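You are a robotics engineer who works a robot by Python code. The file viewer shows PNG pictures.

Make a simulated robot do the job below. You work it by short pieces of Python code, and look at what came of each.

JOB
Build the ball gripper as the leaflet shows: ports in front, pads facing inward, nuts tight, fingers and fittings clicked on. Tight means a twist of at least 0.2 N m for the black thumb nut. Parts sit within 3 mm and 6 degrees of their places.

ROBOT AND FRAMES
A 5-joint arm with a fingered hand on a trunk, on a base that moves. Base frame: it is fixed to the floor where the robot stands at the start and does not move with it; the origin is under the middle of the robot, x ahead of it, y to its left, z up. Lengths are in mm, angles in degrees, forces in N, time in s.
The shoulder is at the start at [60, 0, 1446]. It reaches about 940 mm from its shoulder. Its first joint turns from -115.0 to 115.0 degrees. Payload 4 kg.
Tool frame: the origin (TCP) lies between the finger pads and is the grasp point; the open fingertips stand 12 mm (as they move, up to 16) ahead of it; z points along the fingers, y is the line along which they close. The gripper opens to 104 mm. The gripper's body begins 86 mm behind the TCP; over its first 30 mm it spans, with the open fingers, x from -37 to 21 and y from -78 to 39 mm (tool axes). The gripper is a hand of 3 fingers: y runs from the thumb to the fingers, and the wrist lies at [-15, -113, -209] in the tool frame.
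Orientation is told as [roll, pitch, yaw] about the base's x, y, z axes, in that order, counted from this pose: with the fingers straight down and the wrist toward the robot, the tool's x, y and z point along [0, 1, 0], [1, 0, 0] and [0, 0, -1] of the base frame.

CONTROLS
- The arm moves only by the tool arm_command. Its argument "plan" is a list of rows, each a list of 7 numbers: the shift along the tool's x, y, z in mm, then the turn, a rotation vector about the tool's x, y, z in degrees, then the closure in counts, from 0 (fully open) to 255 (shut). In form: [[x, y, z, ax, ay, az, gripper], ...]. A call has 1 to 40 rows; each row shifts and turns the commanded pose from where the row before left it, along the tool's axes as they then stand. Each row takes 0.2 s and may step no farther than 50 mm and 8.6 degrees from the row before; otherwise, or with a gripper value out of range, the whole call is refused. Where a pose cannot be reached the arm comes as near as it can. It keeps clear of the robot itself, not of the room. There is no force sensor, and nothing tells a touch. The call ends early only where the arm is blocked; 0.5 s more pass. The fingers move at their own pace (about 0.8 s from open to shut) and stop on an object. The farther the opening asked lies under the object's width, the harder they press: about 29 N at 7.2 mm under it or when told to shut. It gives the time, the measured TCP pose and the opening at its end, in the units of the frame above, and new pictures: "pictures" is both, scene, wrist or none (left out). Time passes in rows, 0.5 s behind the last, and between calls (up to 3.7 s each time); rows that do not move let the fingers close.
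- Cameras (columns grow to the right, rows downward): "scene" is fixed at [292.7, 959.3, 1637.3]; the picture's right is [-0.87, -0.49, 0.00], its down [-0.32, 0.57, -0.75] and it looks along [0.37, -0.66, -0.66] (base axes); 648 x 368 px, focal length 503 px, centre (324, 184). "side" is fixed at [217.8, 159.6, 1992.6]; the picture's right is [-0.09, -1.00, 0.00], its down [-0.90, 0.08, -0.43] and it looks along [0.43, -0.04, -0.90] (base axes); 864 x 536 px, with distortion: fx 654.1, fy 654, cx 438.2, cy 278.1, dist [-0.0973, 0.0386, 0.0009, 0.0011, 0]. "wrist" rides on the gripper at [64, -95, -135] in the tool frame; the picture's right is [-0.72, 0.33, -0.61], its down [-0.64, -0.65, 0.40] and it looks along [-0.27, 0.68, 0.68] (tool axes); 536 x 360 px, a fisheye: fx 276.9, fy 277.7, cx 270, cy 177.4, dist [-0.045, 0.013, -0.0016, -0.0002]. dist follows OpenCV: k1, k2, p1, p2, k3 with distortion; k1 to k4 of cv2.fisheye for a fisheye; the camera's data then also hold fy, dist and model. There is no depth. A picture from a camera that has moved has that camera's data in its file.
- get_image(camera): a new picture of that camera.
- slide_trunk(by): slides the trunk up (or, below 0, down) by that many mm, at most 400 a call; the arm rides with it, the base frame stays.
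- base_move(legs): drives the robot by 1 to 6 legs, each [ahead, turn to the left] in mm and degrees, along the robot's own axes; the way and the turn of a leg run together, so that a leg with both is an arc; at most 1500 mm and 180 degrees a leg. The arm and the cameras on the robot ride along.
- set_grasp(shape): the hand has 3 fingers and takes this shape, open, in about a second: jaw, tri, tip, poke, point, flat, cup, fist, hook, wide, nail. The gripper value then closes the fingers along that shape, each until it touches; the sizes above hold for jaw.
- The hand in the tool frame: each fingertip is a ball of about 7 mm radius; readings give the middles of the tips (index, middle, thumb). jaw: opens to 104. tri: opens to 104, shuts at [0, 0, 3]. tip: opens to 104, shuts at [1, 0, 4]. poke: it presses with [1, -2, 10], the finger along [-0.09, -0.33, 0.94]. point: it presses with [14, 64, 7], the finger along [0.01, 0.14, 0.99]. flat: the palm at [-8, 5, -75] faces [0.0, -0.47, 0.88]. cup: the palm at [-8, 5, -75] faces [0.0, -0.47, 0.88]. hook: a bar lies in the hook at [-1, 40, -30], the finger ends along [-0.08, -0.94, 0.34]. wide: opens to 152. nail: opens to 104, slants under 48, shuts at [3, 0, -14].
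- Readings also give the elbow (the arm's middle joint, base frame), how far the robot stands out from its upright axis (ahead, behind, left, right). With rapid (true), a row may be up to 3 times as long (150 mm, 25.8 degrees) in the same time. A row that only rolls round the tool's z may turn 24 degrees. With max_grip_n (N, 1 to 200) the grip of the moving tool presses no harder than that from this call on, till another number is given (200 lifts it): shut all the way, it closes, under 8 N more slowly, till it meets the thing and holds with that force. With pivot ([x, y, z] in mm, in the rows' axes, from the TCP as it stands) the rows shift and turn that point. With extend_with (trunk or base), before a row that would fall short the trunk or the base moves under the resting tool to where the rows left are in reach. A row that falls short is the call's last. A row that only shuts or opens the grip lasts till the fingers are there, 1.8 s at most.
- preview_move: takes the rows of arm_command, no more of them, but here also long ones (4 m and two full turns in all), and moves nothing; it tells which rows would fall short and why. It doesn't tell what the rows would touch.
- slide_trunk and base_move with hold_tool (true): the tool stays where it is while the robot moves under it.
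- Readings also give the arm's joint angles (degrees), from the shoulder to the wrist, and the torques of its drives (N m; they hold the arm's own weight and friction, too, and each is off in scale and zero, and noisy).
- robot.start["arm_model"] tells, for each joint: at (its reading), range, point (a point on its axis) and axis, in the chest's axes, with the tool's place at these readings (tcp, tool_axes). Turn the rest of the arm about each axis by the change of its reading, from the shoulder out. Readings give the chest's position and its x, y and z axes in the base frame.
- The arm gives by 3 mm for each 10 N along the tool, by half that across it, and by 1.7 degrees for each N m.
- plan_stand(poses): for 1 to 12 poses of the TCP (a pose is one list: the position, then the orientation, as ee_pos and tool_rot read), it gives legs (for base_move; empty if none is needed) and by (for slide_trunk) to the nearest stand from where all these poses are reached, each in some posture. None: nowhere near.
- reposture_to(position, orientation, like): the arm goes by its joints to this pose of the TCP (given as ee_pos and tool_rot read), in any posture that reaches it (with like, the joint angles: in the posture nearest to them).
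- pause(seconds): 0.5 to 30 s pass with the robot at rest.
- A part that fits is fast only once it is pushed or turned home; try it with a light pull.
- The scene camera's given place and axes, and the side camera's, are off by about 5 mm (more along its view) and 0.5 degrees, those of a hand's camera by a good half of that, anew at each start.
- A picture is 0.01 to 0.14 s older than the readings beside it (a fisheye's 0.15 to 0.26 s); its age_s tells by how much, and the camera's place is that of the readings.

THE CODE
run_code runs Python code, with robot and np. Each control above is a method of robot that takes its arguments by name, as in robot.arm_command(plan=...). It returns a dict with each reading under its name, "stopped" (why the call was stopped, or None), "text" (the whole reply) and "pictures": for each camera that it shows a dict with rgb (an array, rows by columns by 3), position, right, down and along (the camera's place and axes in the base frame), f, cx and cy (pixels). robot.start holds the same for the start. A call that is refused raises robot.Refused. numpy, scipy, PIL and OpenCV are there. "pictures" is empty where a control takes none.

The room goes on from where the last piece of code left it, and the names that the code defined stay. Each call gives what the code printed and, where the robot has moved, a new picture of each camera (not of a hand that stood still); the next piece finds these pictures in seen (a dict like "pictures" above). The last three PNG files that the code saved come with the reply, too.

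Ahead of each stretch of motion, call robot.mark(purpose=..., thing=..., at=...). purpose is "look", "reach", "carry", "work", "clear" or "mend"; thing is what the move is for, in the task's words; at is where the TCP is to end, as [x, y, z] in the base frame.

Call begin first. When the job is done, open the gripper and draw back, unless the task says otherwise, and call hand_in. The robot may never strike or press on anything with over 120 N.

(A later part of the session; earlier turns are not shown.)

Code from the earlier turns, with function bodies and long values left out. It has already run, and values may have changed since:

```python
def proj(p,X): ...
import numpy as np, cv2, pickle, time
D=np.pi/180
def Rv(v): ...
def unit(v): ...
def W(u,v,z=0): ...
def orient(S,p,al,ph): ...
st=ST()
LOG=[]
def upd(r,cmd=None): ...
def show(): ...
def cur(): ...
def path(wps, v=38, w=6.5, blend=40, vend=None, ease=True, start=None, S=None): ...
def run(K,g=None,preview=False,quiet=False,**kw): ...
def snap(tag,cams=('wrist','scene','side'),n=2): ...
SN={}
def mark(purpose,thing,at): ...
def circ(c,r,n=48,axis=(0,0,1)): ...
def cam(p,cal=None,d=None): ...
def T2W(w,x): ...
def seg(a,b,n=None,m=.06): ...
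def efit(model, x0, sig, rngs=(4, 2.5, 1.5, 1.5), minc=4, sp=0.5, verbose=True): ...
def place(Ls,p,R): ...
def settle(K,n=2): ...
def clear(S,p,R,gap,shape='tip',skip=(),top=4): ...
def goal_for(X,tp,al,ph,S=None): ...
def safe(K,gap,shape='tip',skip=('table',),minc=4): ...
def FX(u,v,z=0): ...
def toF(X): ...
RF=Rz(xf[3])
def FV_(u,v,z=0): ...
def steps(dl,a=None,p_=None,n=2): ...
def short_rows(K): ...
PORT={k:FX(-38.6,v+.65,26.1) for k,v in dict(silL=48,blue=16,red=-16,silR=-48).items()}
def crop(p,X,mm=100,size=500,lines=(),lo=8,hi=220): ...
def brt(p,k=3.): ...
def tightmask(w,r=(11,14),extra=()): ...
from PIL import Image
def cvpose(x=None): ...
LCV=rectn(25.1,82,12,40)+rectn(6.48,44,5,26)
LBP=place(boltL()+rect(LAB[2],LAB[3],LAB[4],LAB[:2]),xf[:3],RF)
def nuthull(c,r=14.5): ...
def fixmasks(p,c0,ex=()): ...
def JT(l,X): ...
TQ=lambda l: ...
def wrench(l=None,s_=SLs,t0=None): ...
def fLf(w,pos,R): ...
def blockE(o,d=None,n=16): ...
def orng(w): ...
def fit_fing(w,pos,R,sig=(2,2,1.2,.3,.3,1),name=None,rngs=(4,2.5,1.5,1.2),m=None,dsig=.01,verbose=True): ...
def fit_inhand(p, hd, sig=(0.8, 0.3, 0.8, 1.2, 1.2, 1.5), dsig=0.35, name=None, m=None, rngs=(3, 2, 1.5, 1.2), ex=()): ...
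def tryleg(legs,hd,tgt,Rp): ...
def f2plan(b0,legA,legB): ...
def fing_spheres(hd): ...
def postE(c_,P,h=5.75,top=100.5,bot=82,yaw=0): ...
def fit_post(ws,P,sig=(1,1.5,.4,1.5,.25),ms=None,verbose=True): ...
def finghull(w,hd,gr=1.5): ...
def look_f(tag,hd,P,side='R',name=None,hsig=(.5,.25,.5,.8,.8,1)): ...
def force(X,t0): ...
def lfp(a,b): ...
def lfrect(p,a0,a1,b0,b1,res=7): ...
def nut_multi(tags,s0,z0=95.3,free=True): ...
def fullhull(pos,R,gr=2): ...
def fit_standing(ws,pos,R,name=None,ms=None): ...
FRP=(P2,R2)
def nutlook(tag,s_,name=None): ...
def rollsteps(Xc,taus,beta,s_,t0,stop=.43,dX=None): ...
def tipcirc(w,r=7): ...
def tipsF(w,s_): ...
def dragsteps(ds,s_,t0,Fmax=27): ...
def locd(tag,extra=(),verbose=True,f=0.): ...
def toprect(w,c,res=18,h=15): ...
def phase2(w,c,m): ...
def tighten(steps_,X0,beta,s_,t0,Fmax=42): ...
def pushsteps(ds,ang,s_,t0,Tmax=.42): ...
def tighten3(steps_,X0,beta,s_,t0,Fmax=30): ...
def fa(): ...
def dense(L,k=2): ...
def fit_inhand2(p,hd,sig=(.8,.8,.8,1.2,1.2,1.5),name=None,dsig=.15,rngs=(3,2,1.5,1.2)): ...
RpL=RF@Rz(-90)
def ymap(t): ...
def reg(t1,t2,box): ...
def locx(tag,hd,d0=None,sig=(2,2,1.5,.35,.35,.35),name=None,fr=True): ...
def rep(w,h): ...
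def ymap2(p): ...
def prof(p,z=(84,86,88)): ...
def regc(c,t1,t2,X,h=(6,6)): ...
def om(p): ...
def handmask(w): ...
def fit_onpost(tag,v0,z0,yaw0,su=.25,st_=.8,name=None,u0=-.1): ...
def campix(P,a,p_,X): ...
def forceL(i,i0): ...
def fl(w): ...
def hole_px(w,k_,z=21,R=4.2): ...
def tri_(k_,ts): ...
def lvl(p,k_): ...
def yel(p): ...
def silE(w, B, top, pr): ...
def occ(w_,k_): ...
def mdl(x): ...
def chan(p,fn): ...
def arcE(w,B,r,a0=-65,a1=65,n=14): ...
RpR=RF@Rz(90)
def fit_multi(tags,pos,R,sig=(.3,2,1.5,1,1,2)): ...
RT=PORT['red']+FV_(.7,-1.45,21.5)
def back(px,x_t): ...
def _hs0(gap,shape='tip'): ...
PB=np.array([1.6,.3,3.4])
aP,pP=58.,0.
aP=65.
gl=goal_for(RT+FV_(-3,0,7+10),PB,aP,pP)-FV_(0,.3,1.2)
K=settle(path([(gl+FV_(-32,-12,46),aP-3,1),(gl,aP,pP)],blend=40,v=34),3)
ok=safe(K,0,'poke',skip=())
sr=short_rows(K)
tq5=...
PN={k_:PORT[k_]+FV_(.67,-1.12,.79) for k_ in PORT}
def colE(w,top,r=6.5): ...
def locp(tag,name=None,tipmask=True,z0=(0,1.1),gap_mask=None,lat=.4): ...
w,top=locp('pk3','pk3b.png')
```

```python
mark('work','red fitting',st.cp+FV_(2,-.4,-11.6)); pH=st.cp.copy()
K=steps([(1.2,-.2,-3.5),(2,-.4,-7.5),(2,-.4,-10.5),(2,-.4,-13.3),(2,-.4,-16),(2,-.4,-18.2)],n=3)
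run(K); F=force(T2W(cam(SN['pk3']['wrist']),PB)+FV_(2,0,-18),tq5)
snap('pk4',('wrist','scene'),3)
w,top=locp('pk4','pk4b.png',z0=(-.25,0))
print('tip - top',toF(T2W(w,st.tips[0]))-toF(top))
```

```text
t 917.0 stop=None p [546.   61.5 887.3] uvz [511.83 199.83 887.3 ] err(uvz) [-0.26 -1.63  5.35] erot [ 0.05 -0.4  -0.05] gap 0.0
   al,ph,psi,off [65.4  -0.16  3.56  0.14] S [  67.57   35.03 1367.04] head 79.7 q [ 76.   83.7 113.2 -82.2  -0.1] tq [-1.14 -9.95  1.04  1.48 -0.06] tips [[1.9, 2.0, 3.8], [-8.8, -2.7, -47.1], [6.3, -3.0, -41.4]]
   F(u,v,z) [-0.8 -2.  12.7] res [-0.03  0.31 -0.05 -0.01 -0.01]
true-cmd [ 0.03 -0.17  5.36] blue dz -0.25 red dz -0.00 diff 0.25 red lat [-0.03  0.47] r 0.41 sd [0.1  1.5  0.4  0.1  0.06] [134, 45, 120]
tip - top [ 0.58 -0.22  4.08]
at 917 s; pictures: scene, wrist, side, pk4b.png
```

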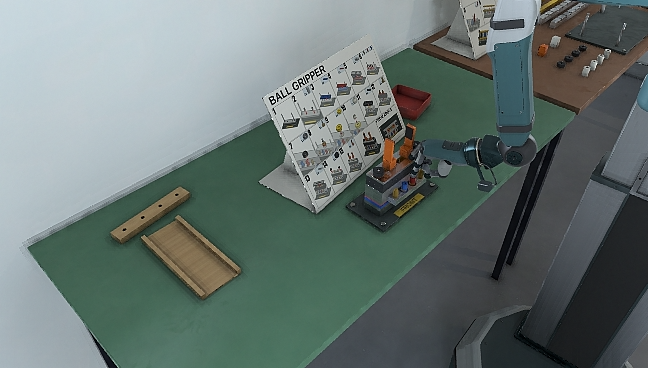

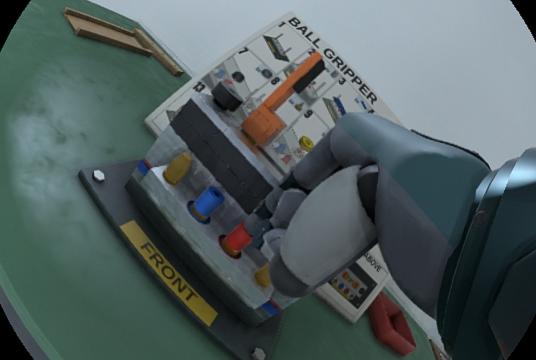

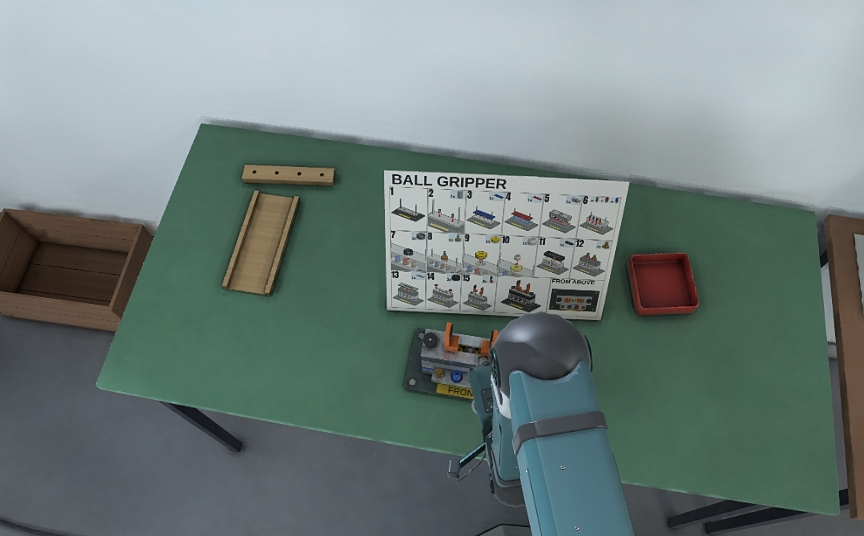

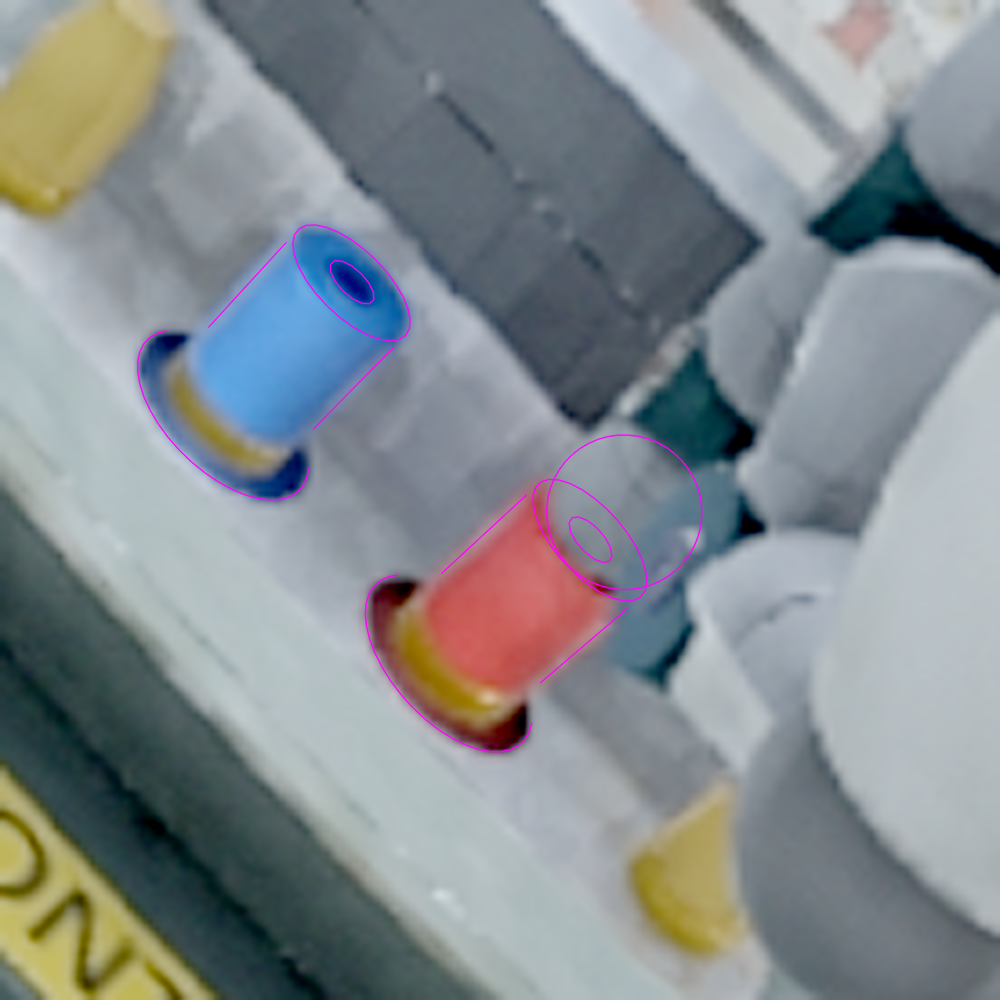

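```python
K=steps([(0,-.2,-2.6),(0,-.4,-5)],n=1)
run(K); F=force(RT+[0,0,5],tq5)
mark('clear','red fitting',pH)
K=steps([(0,.2,5),(0,.4,10),(0,.4,14),(-1,.5,19),(-2,.8,23.2)],n=3)
run(K); force(RT+[0,0,17],tq5)
snap('pk5',('wrist','scene'),3)
w,top=locp('pk5','pk5b.png',z0=(-.25,.3))
```

```text
t 918.1 stop=None p [545.2  62.6 887.1] uvz [510.77 200.68 887.1 ] err(uvz) [-1.31 -0.37 10.15] erot [ 0.36 -1.04 -0.05] gap 0.0
   al,ph,psi,off [66.1   0.02  3.76 -0.05] S [  67.6    35.25 1366.34] head 79.7 q [ 76.   84.2 112.9 -83.    0. ] tq [-0.38 -3.82  2.57  4.22 -0.34] tips [[1.9, 2.0, 3.8], [-8.8, -2.7, -47.1], [6.3, -3.0, -41.4]]
   F(u,v,z) [-2.1 -0.7 26.3] res [-0.07  0.27 -0.05 -0.02 -0.02]
t 920.0 stop=None p [545.7  62.5 900.7] uvz [511.28 200.72 900.7 ] err(uvz) [ 1.2  -1.13  0.55] erot [-0.09  0.07 -0.05] gap 0.0
   al,ph,psi,off [64.9  -0.02  3.99 -0.16] S [  70.19   34.49 1367.1 ] head 79.7 q [ 75.9  81.1 115.8 -81.9  -0.1] tq [ -0.38 -15.19  -0.22  -0.95   0.06] tips [[1.9, 0.5, 3.8], [-8.8, -2.7, -47.1], [6.0, -4.1, -40.9]]
   F(u,v,z) [-0.4 -0.1  0.1] res [-0.07  0.6  -0.09 -0.03 -0.02]
true-cmd [0.17 0.13 0.65] blue dz -0.30 red dz -0.24 diff 0.06 red lat [0.03 0.4 ] r 0.43 sd [0.1  0.25 0.39 0.09 0.05] [180, 46, 115]
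at 920 s; pictures: scene, wrist, side, pk5b.png
```

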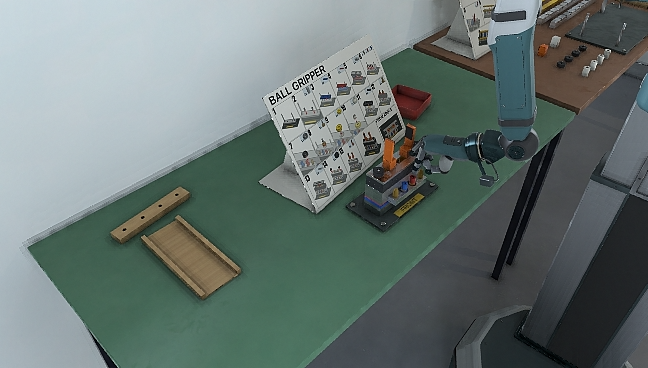

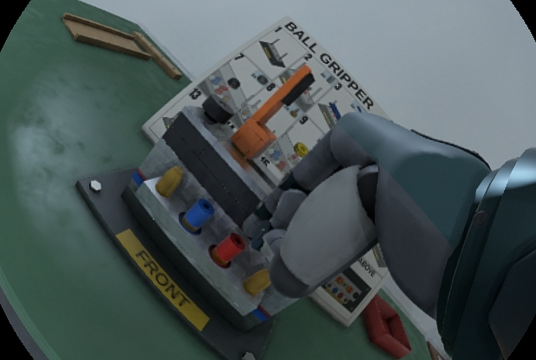

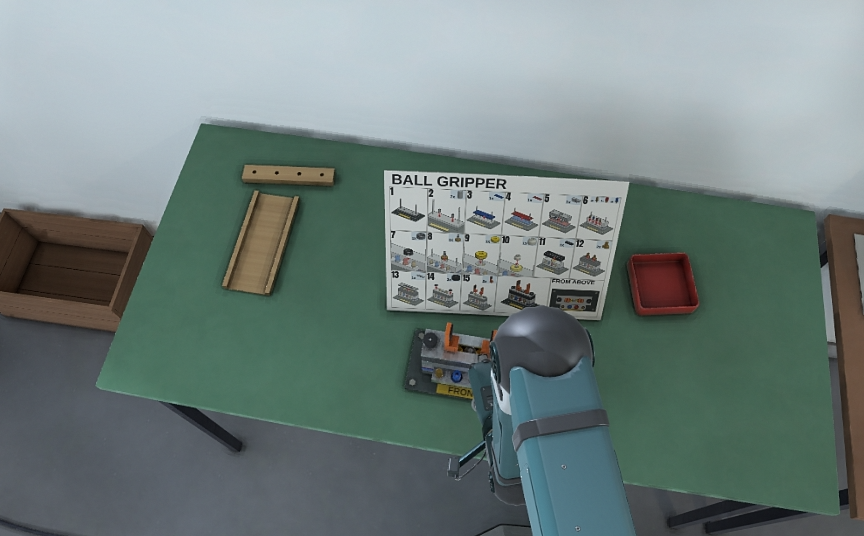

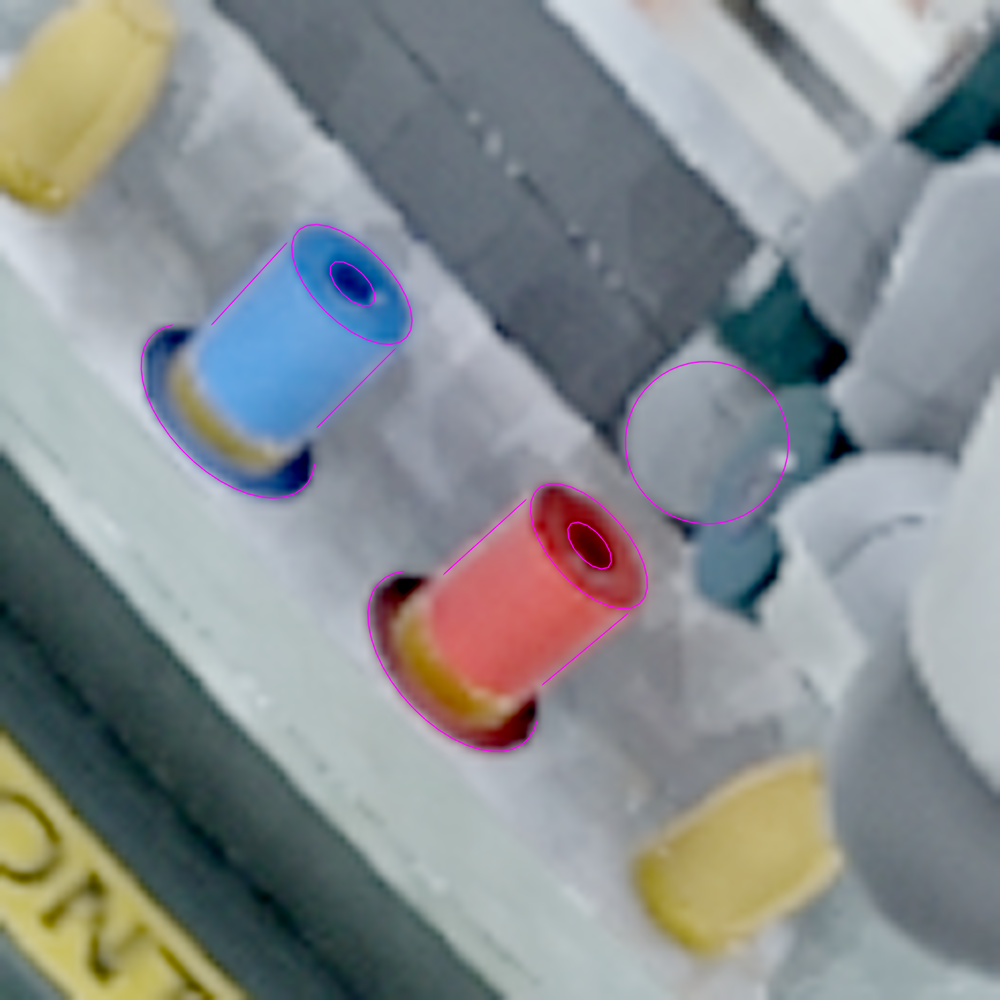

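```python
rows_=[]
for t in('pk3','pk5'):
    w_=cam(SN[t]['wrist']); r_=[]
    for k_ in('silL','blue','red','silR'):
        H=22 if k_[:3]=='sil' else 19.8
        L=[arcE(w_,PN[k_]+FV_(0,-.2,z_),6.9,-100,100,24) for z_ in(0,3)]+[circ(PN[k_]+FV_(0,-.2,H),4 if k_[:3]=='sil' else 6.9)]
        r_.append(crop(w_,PN[k_]+[0,0,10],17,480,lines=L,lo=10,hi=215))
    rows_.append(np.hstack(r_))
w_=cam(SN['pk5']['wrist']); rows_.append(np.hstack([crop(w_,PN[k_]+[0,0,10],17,480,lo=10,hi=215) for k_ in('silL','blue','red','silR')]))
Image.fromarray(np.vstack(rows_)).save('collars.png')
```

```text
at 920 s; pictures: collars.png
```

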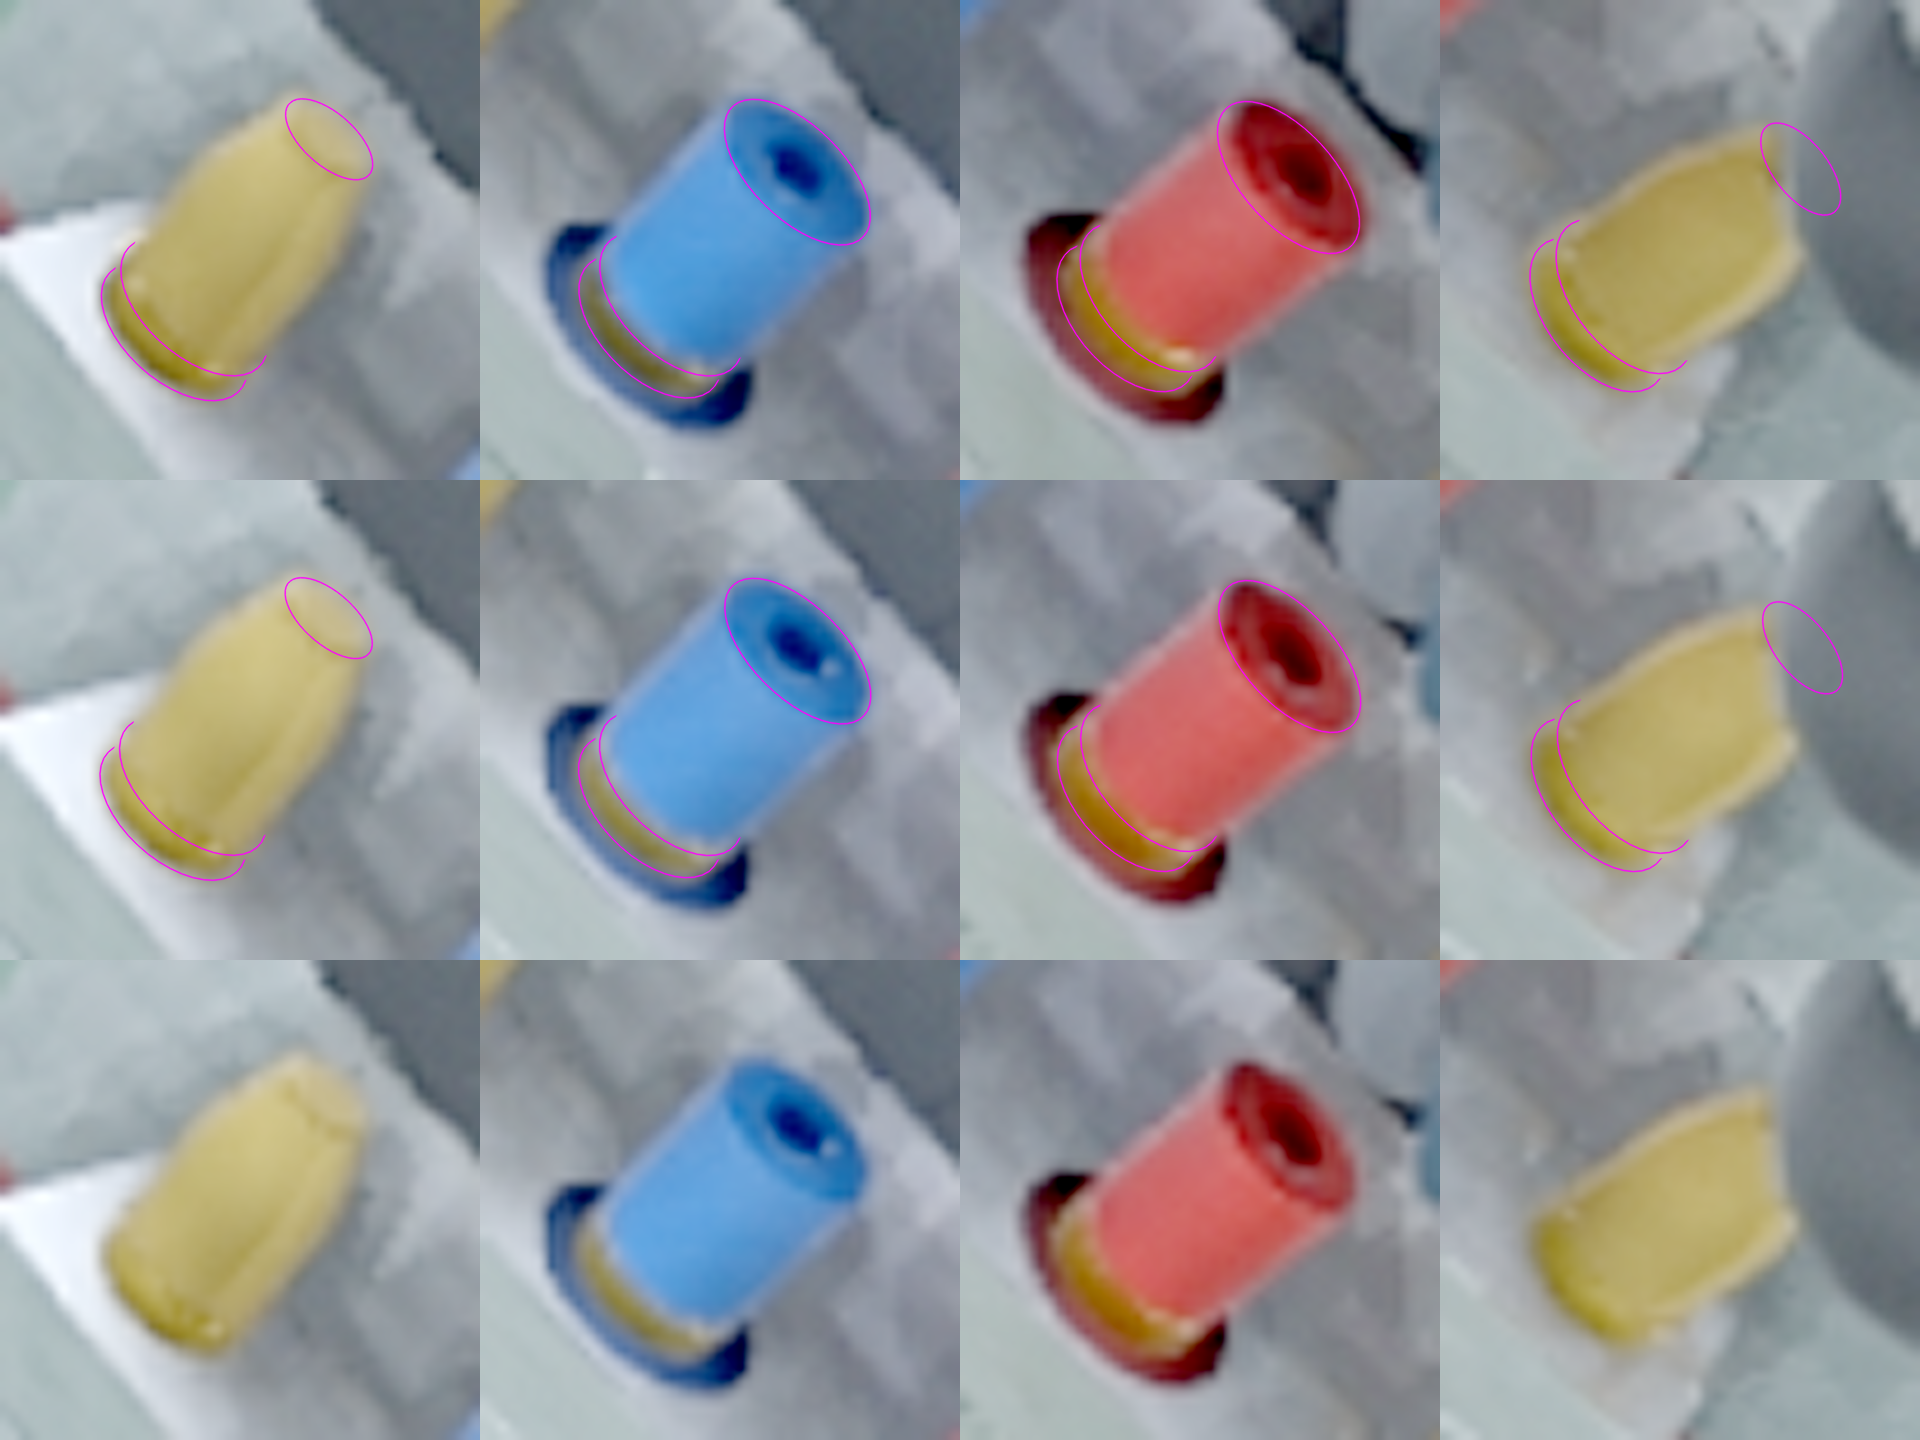

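```python
k=cur(); pe=W(425,50,1000)
K=settle(path([(st.cp+FV_(-36,-14,40),k[3]-3,1),(pe,41,20)],blend=40,v=36),2)
ok=safe(K,0,'poke',skip=()); sr=short_rows(K); print(sr)
if ok and not sr[0]:
    mark('clear','red fitting',pe)
    run(K)
    r=robot.set_grasp(shape='jaw'); upd(r); st.g=0; show()
    snap('end',('wrist','side','scene'),3)
    w=locd('end')
    print({k_:(hole_px(w,k_)-proj(w,PORT[k_]+[0,0,21])[0]).round(2).tolist() for k_ in('red','blue')})
    fit_multi(['end'],FX(.1,-31.3,82.7),Rv(RF@np.array([0,1.,0])*D)@RpR,sig=(.15,2,1.5,1,.6,2))
    fit_multi(['end'],FX(.1,31,82.7),Rv(RF@np.array([0,1.,0])*D)@RpL,sig=(.15,2,1.5,1,.6,2))
    Image.fromarray(crop(w,FX(0,0,80),125,1000,lo=10,hi=210)).save('end_w.png')
    s0=np.asarray(robot.start['pictures']['side']['rgb']); s1=np.asarray(SN['end']['side']['rgb']).astype(np.uint8)
    c0s=np.asarray(robot.start['pictures']['scene']['rgb']); c1s=np.asarray(SN['end']['scene']['rgb']).astype(np.uint8)
    Image.fromarray(np.vstack([np.hstack([s0,s1]),cv2.resize(np.hstack([c0s,c1s]),(1728,491))])).save('end_cmp.png')
```

```text
clear [(15.1, 'stack', 'index', 0), (20.7, 'redp', 'index', 0), (24.8, 'fRblade', 'middle', 0), (26.9, 'silRp', 'index', 0)] reach 416 n 12 OK (array([ 76.,  52., 119., -83.,   0.]), array([ 96.,  79., 145., -58.,  20.]))
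([], 'every row is in reach')
t 922.5 stop=None p [ 425.3  -59.6 1000.7] uvz [ 426.32   51.76 1000.7 ] err(uvz) [1.32 1.76 0.7 ] erot [-0.14  0.14  0.1 ] gap 0.0
   al,ph,psi,off [ 40.87  20.19 -16.16  -0.36] S [  70.15   34.68 1367.09] head 79.7 q [ 96.3  51.8 145.  -57.7  20. ] tq [  0.27 -12.65  -0.29  -0.58  -0.01] tips [[2.4, 0.2, 3.3], [-8.8, -2.7, -47.1], [5.8, -3.4, -41.1]]
t 923.4 stop=None p [ 425.5  -59.9 1000.5] uvz [ 426.6    51.52 1000.5 ] err(uvz) [1.6  1.52 0.5 ] erot [-0.14  0.14  0.1 ] gap 94.8
   al,ph,psi,off [ 40.87  20.18 -16.17  -0.35] S [  70.2    34.49 1367.1 ] head 79.7 q [ 96.3  51.8 145.  -57.7  19.9] tq [ -0.3  -13.04   0.18  -0.74   0.  ] tips [[6.1, 56.5, 2.4], [-11.2, 52.4, 5.0], [0.3, -55.8, 2.2]]
true-cmd [0.54 2.11 1.65] d [-0.87  0.84  1.15  0.22  0.21  0.05] n [87, 153]
{'red': [1.18, -0.18], 'blue': [1.07, -0.19]}
['end'] [  0.13 -30.66  82.17] [ 0.2   1.02 -0.55] sd [0.15 0.14 0.25 0.15 0.27 0.42] [179]
['end'] [ 0.06 31.85 82.16] [-0.55  1.27 -0.68] sd [0.15 0.17 0.24 0.24 0.29 0.49] [185]
at 927 s; pictures: scene, wrist, side, end_w.png, end_cmp.png
```

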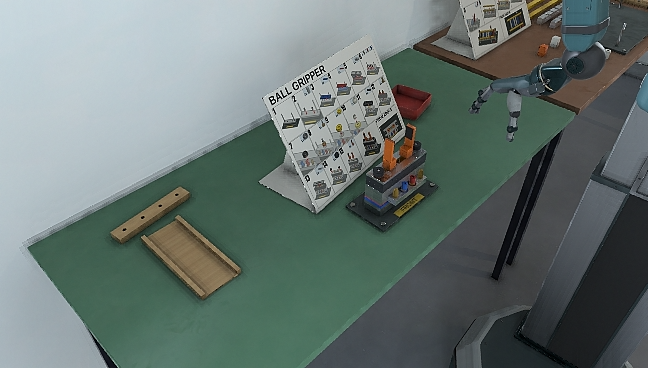

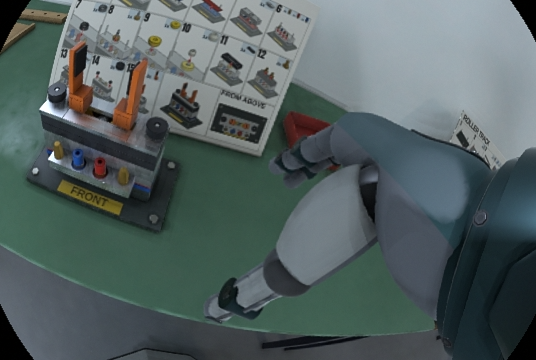

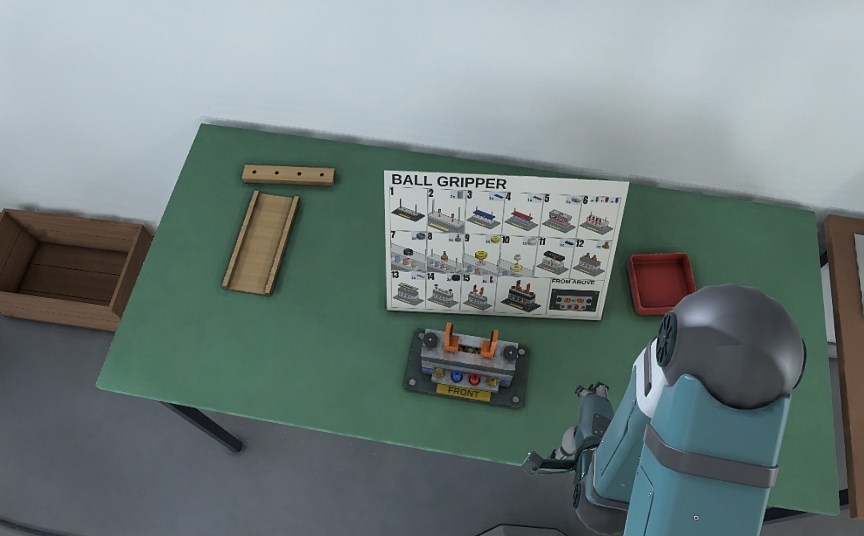

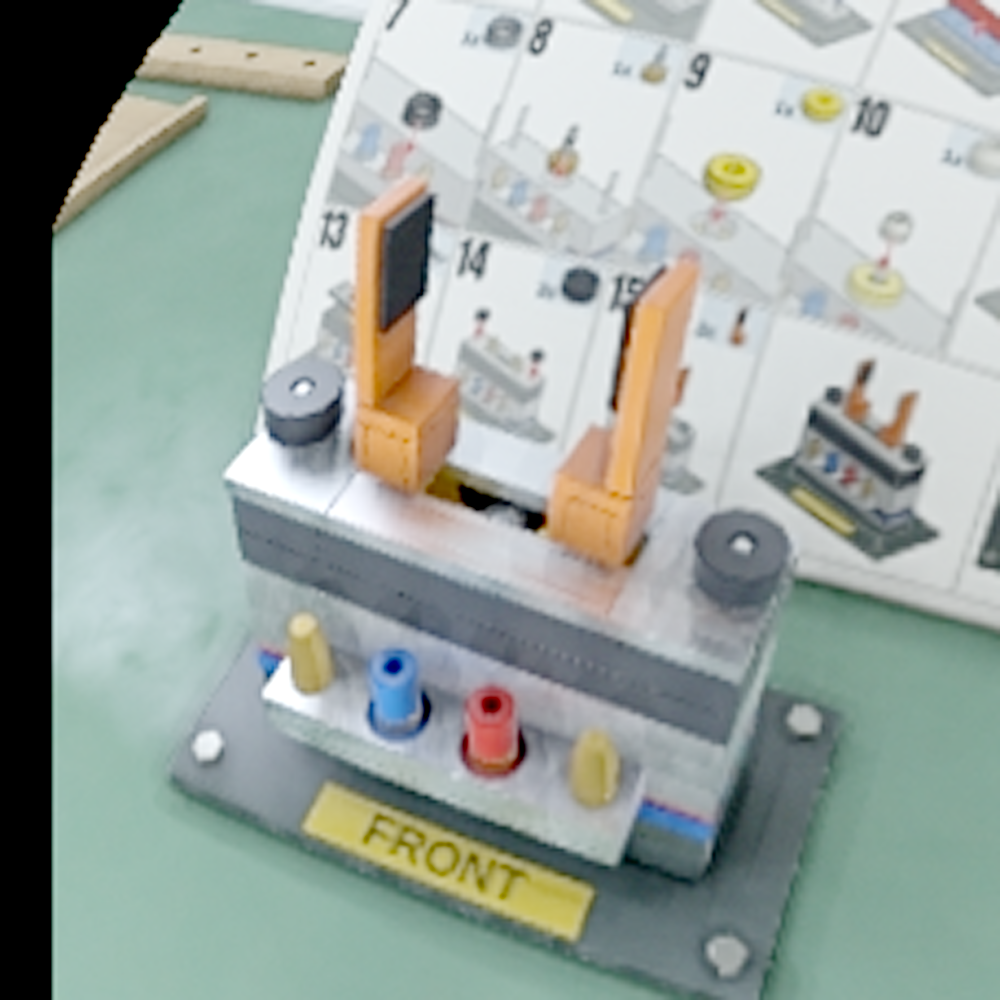

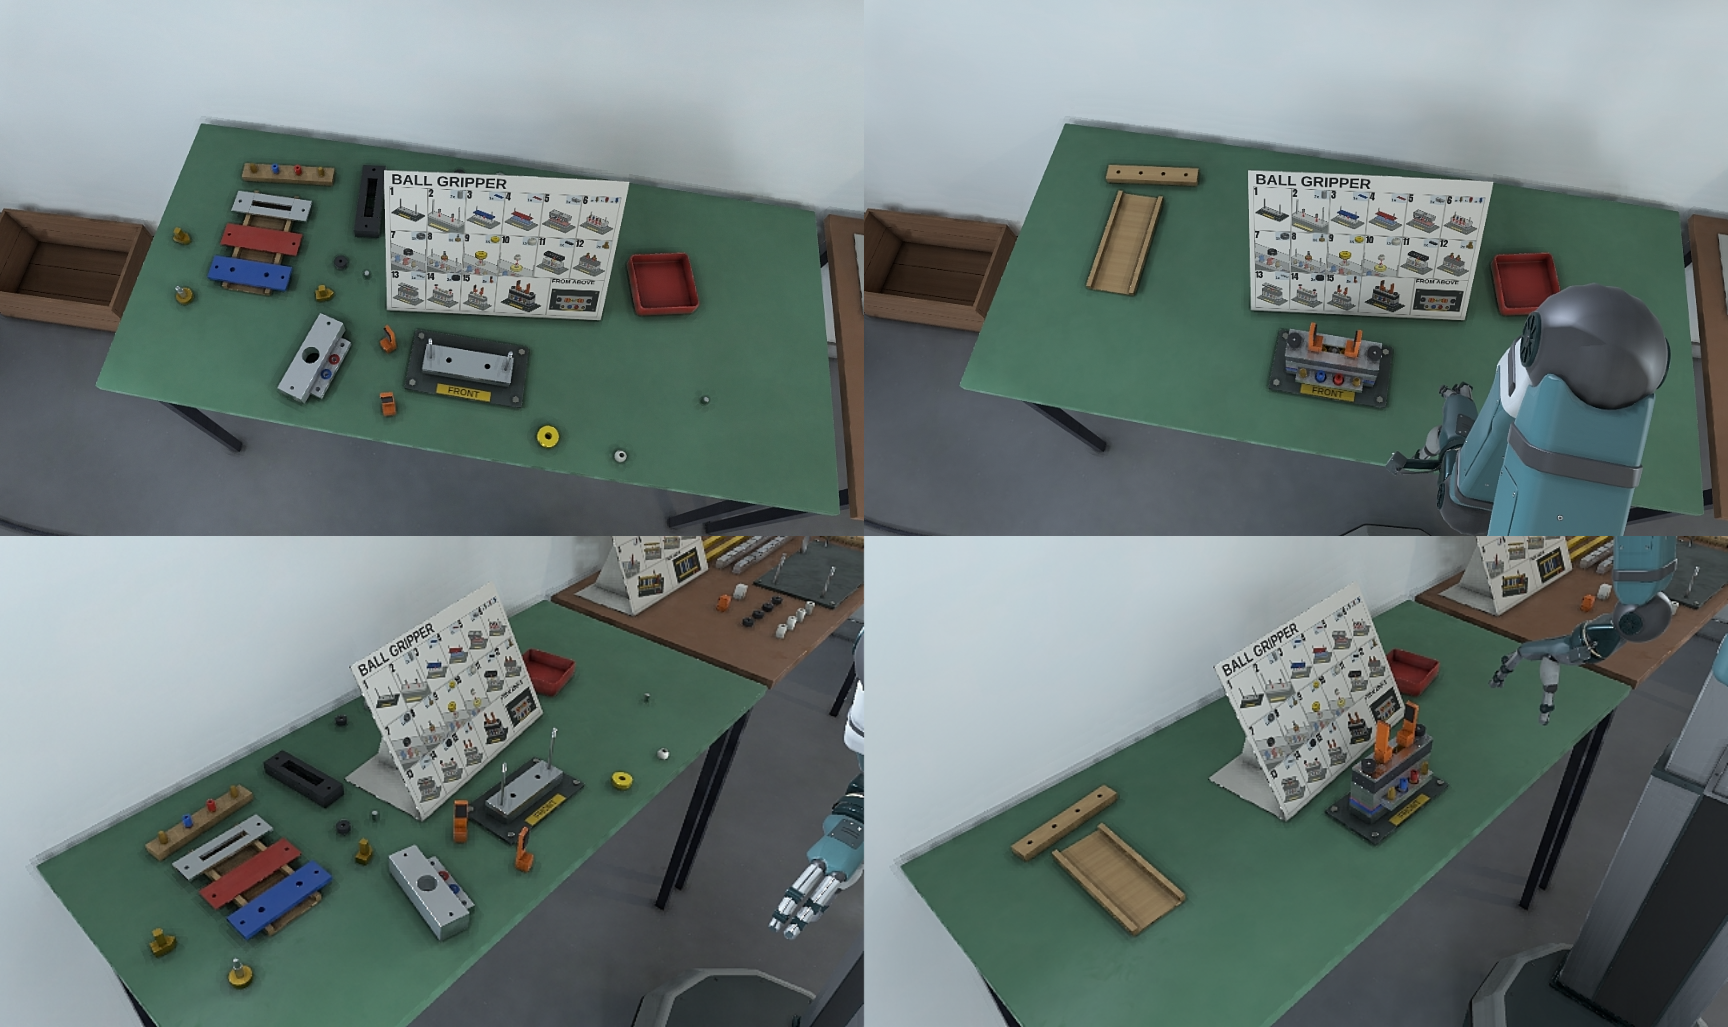

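Request:
hand_in()

```text
Handed in.
```

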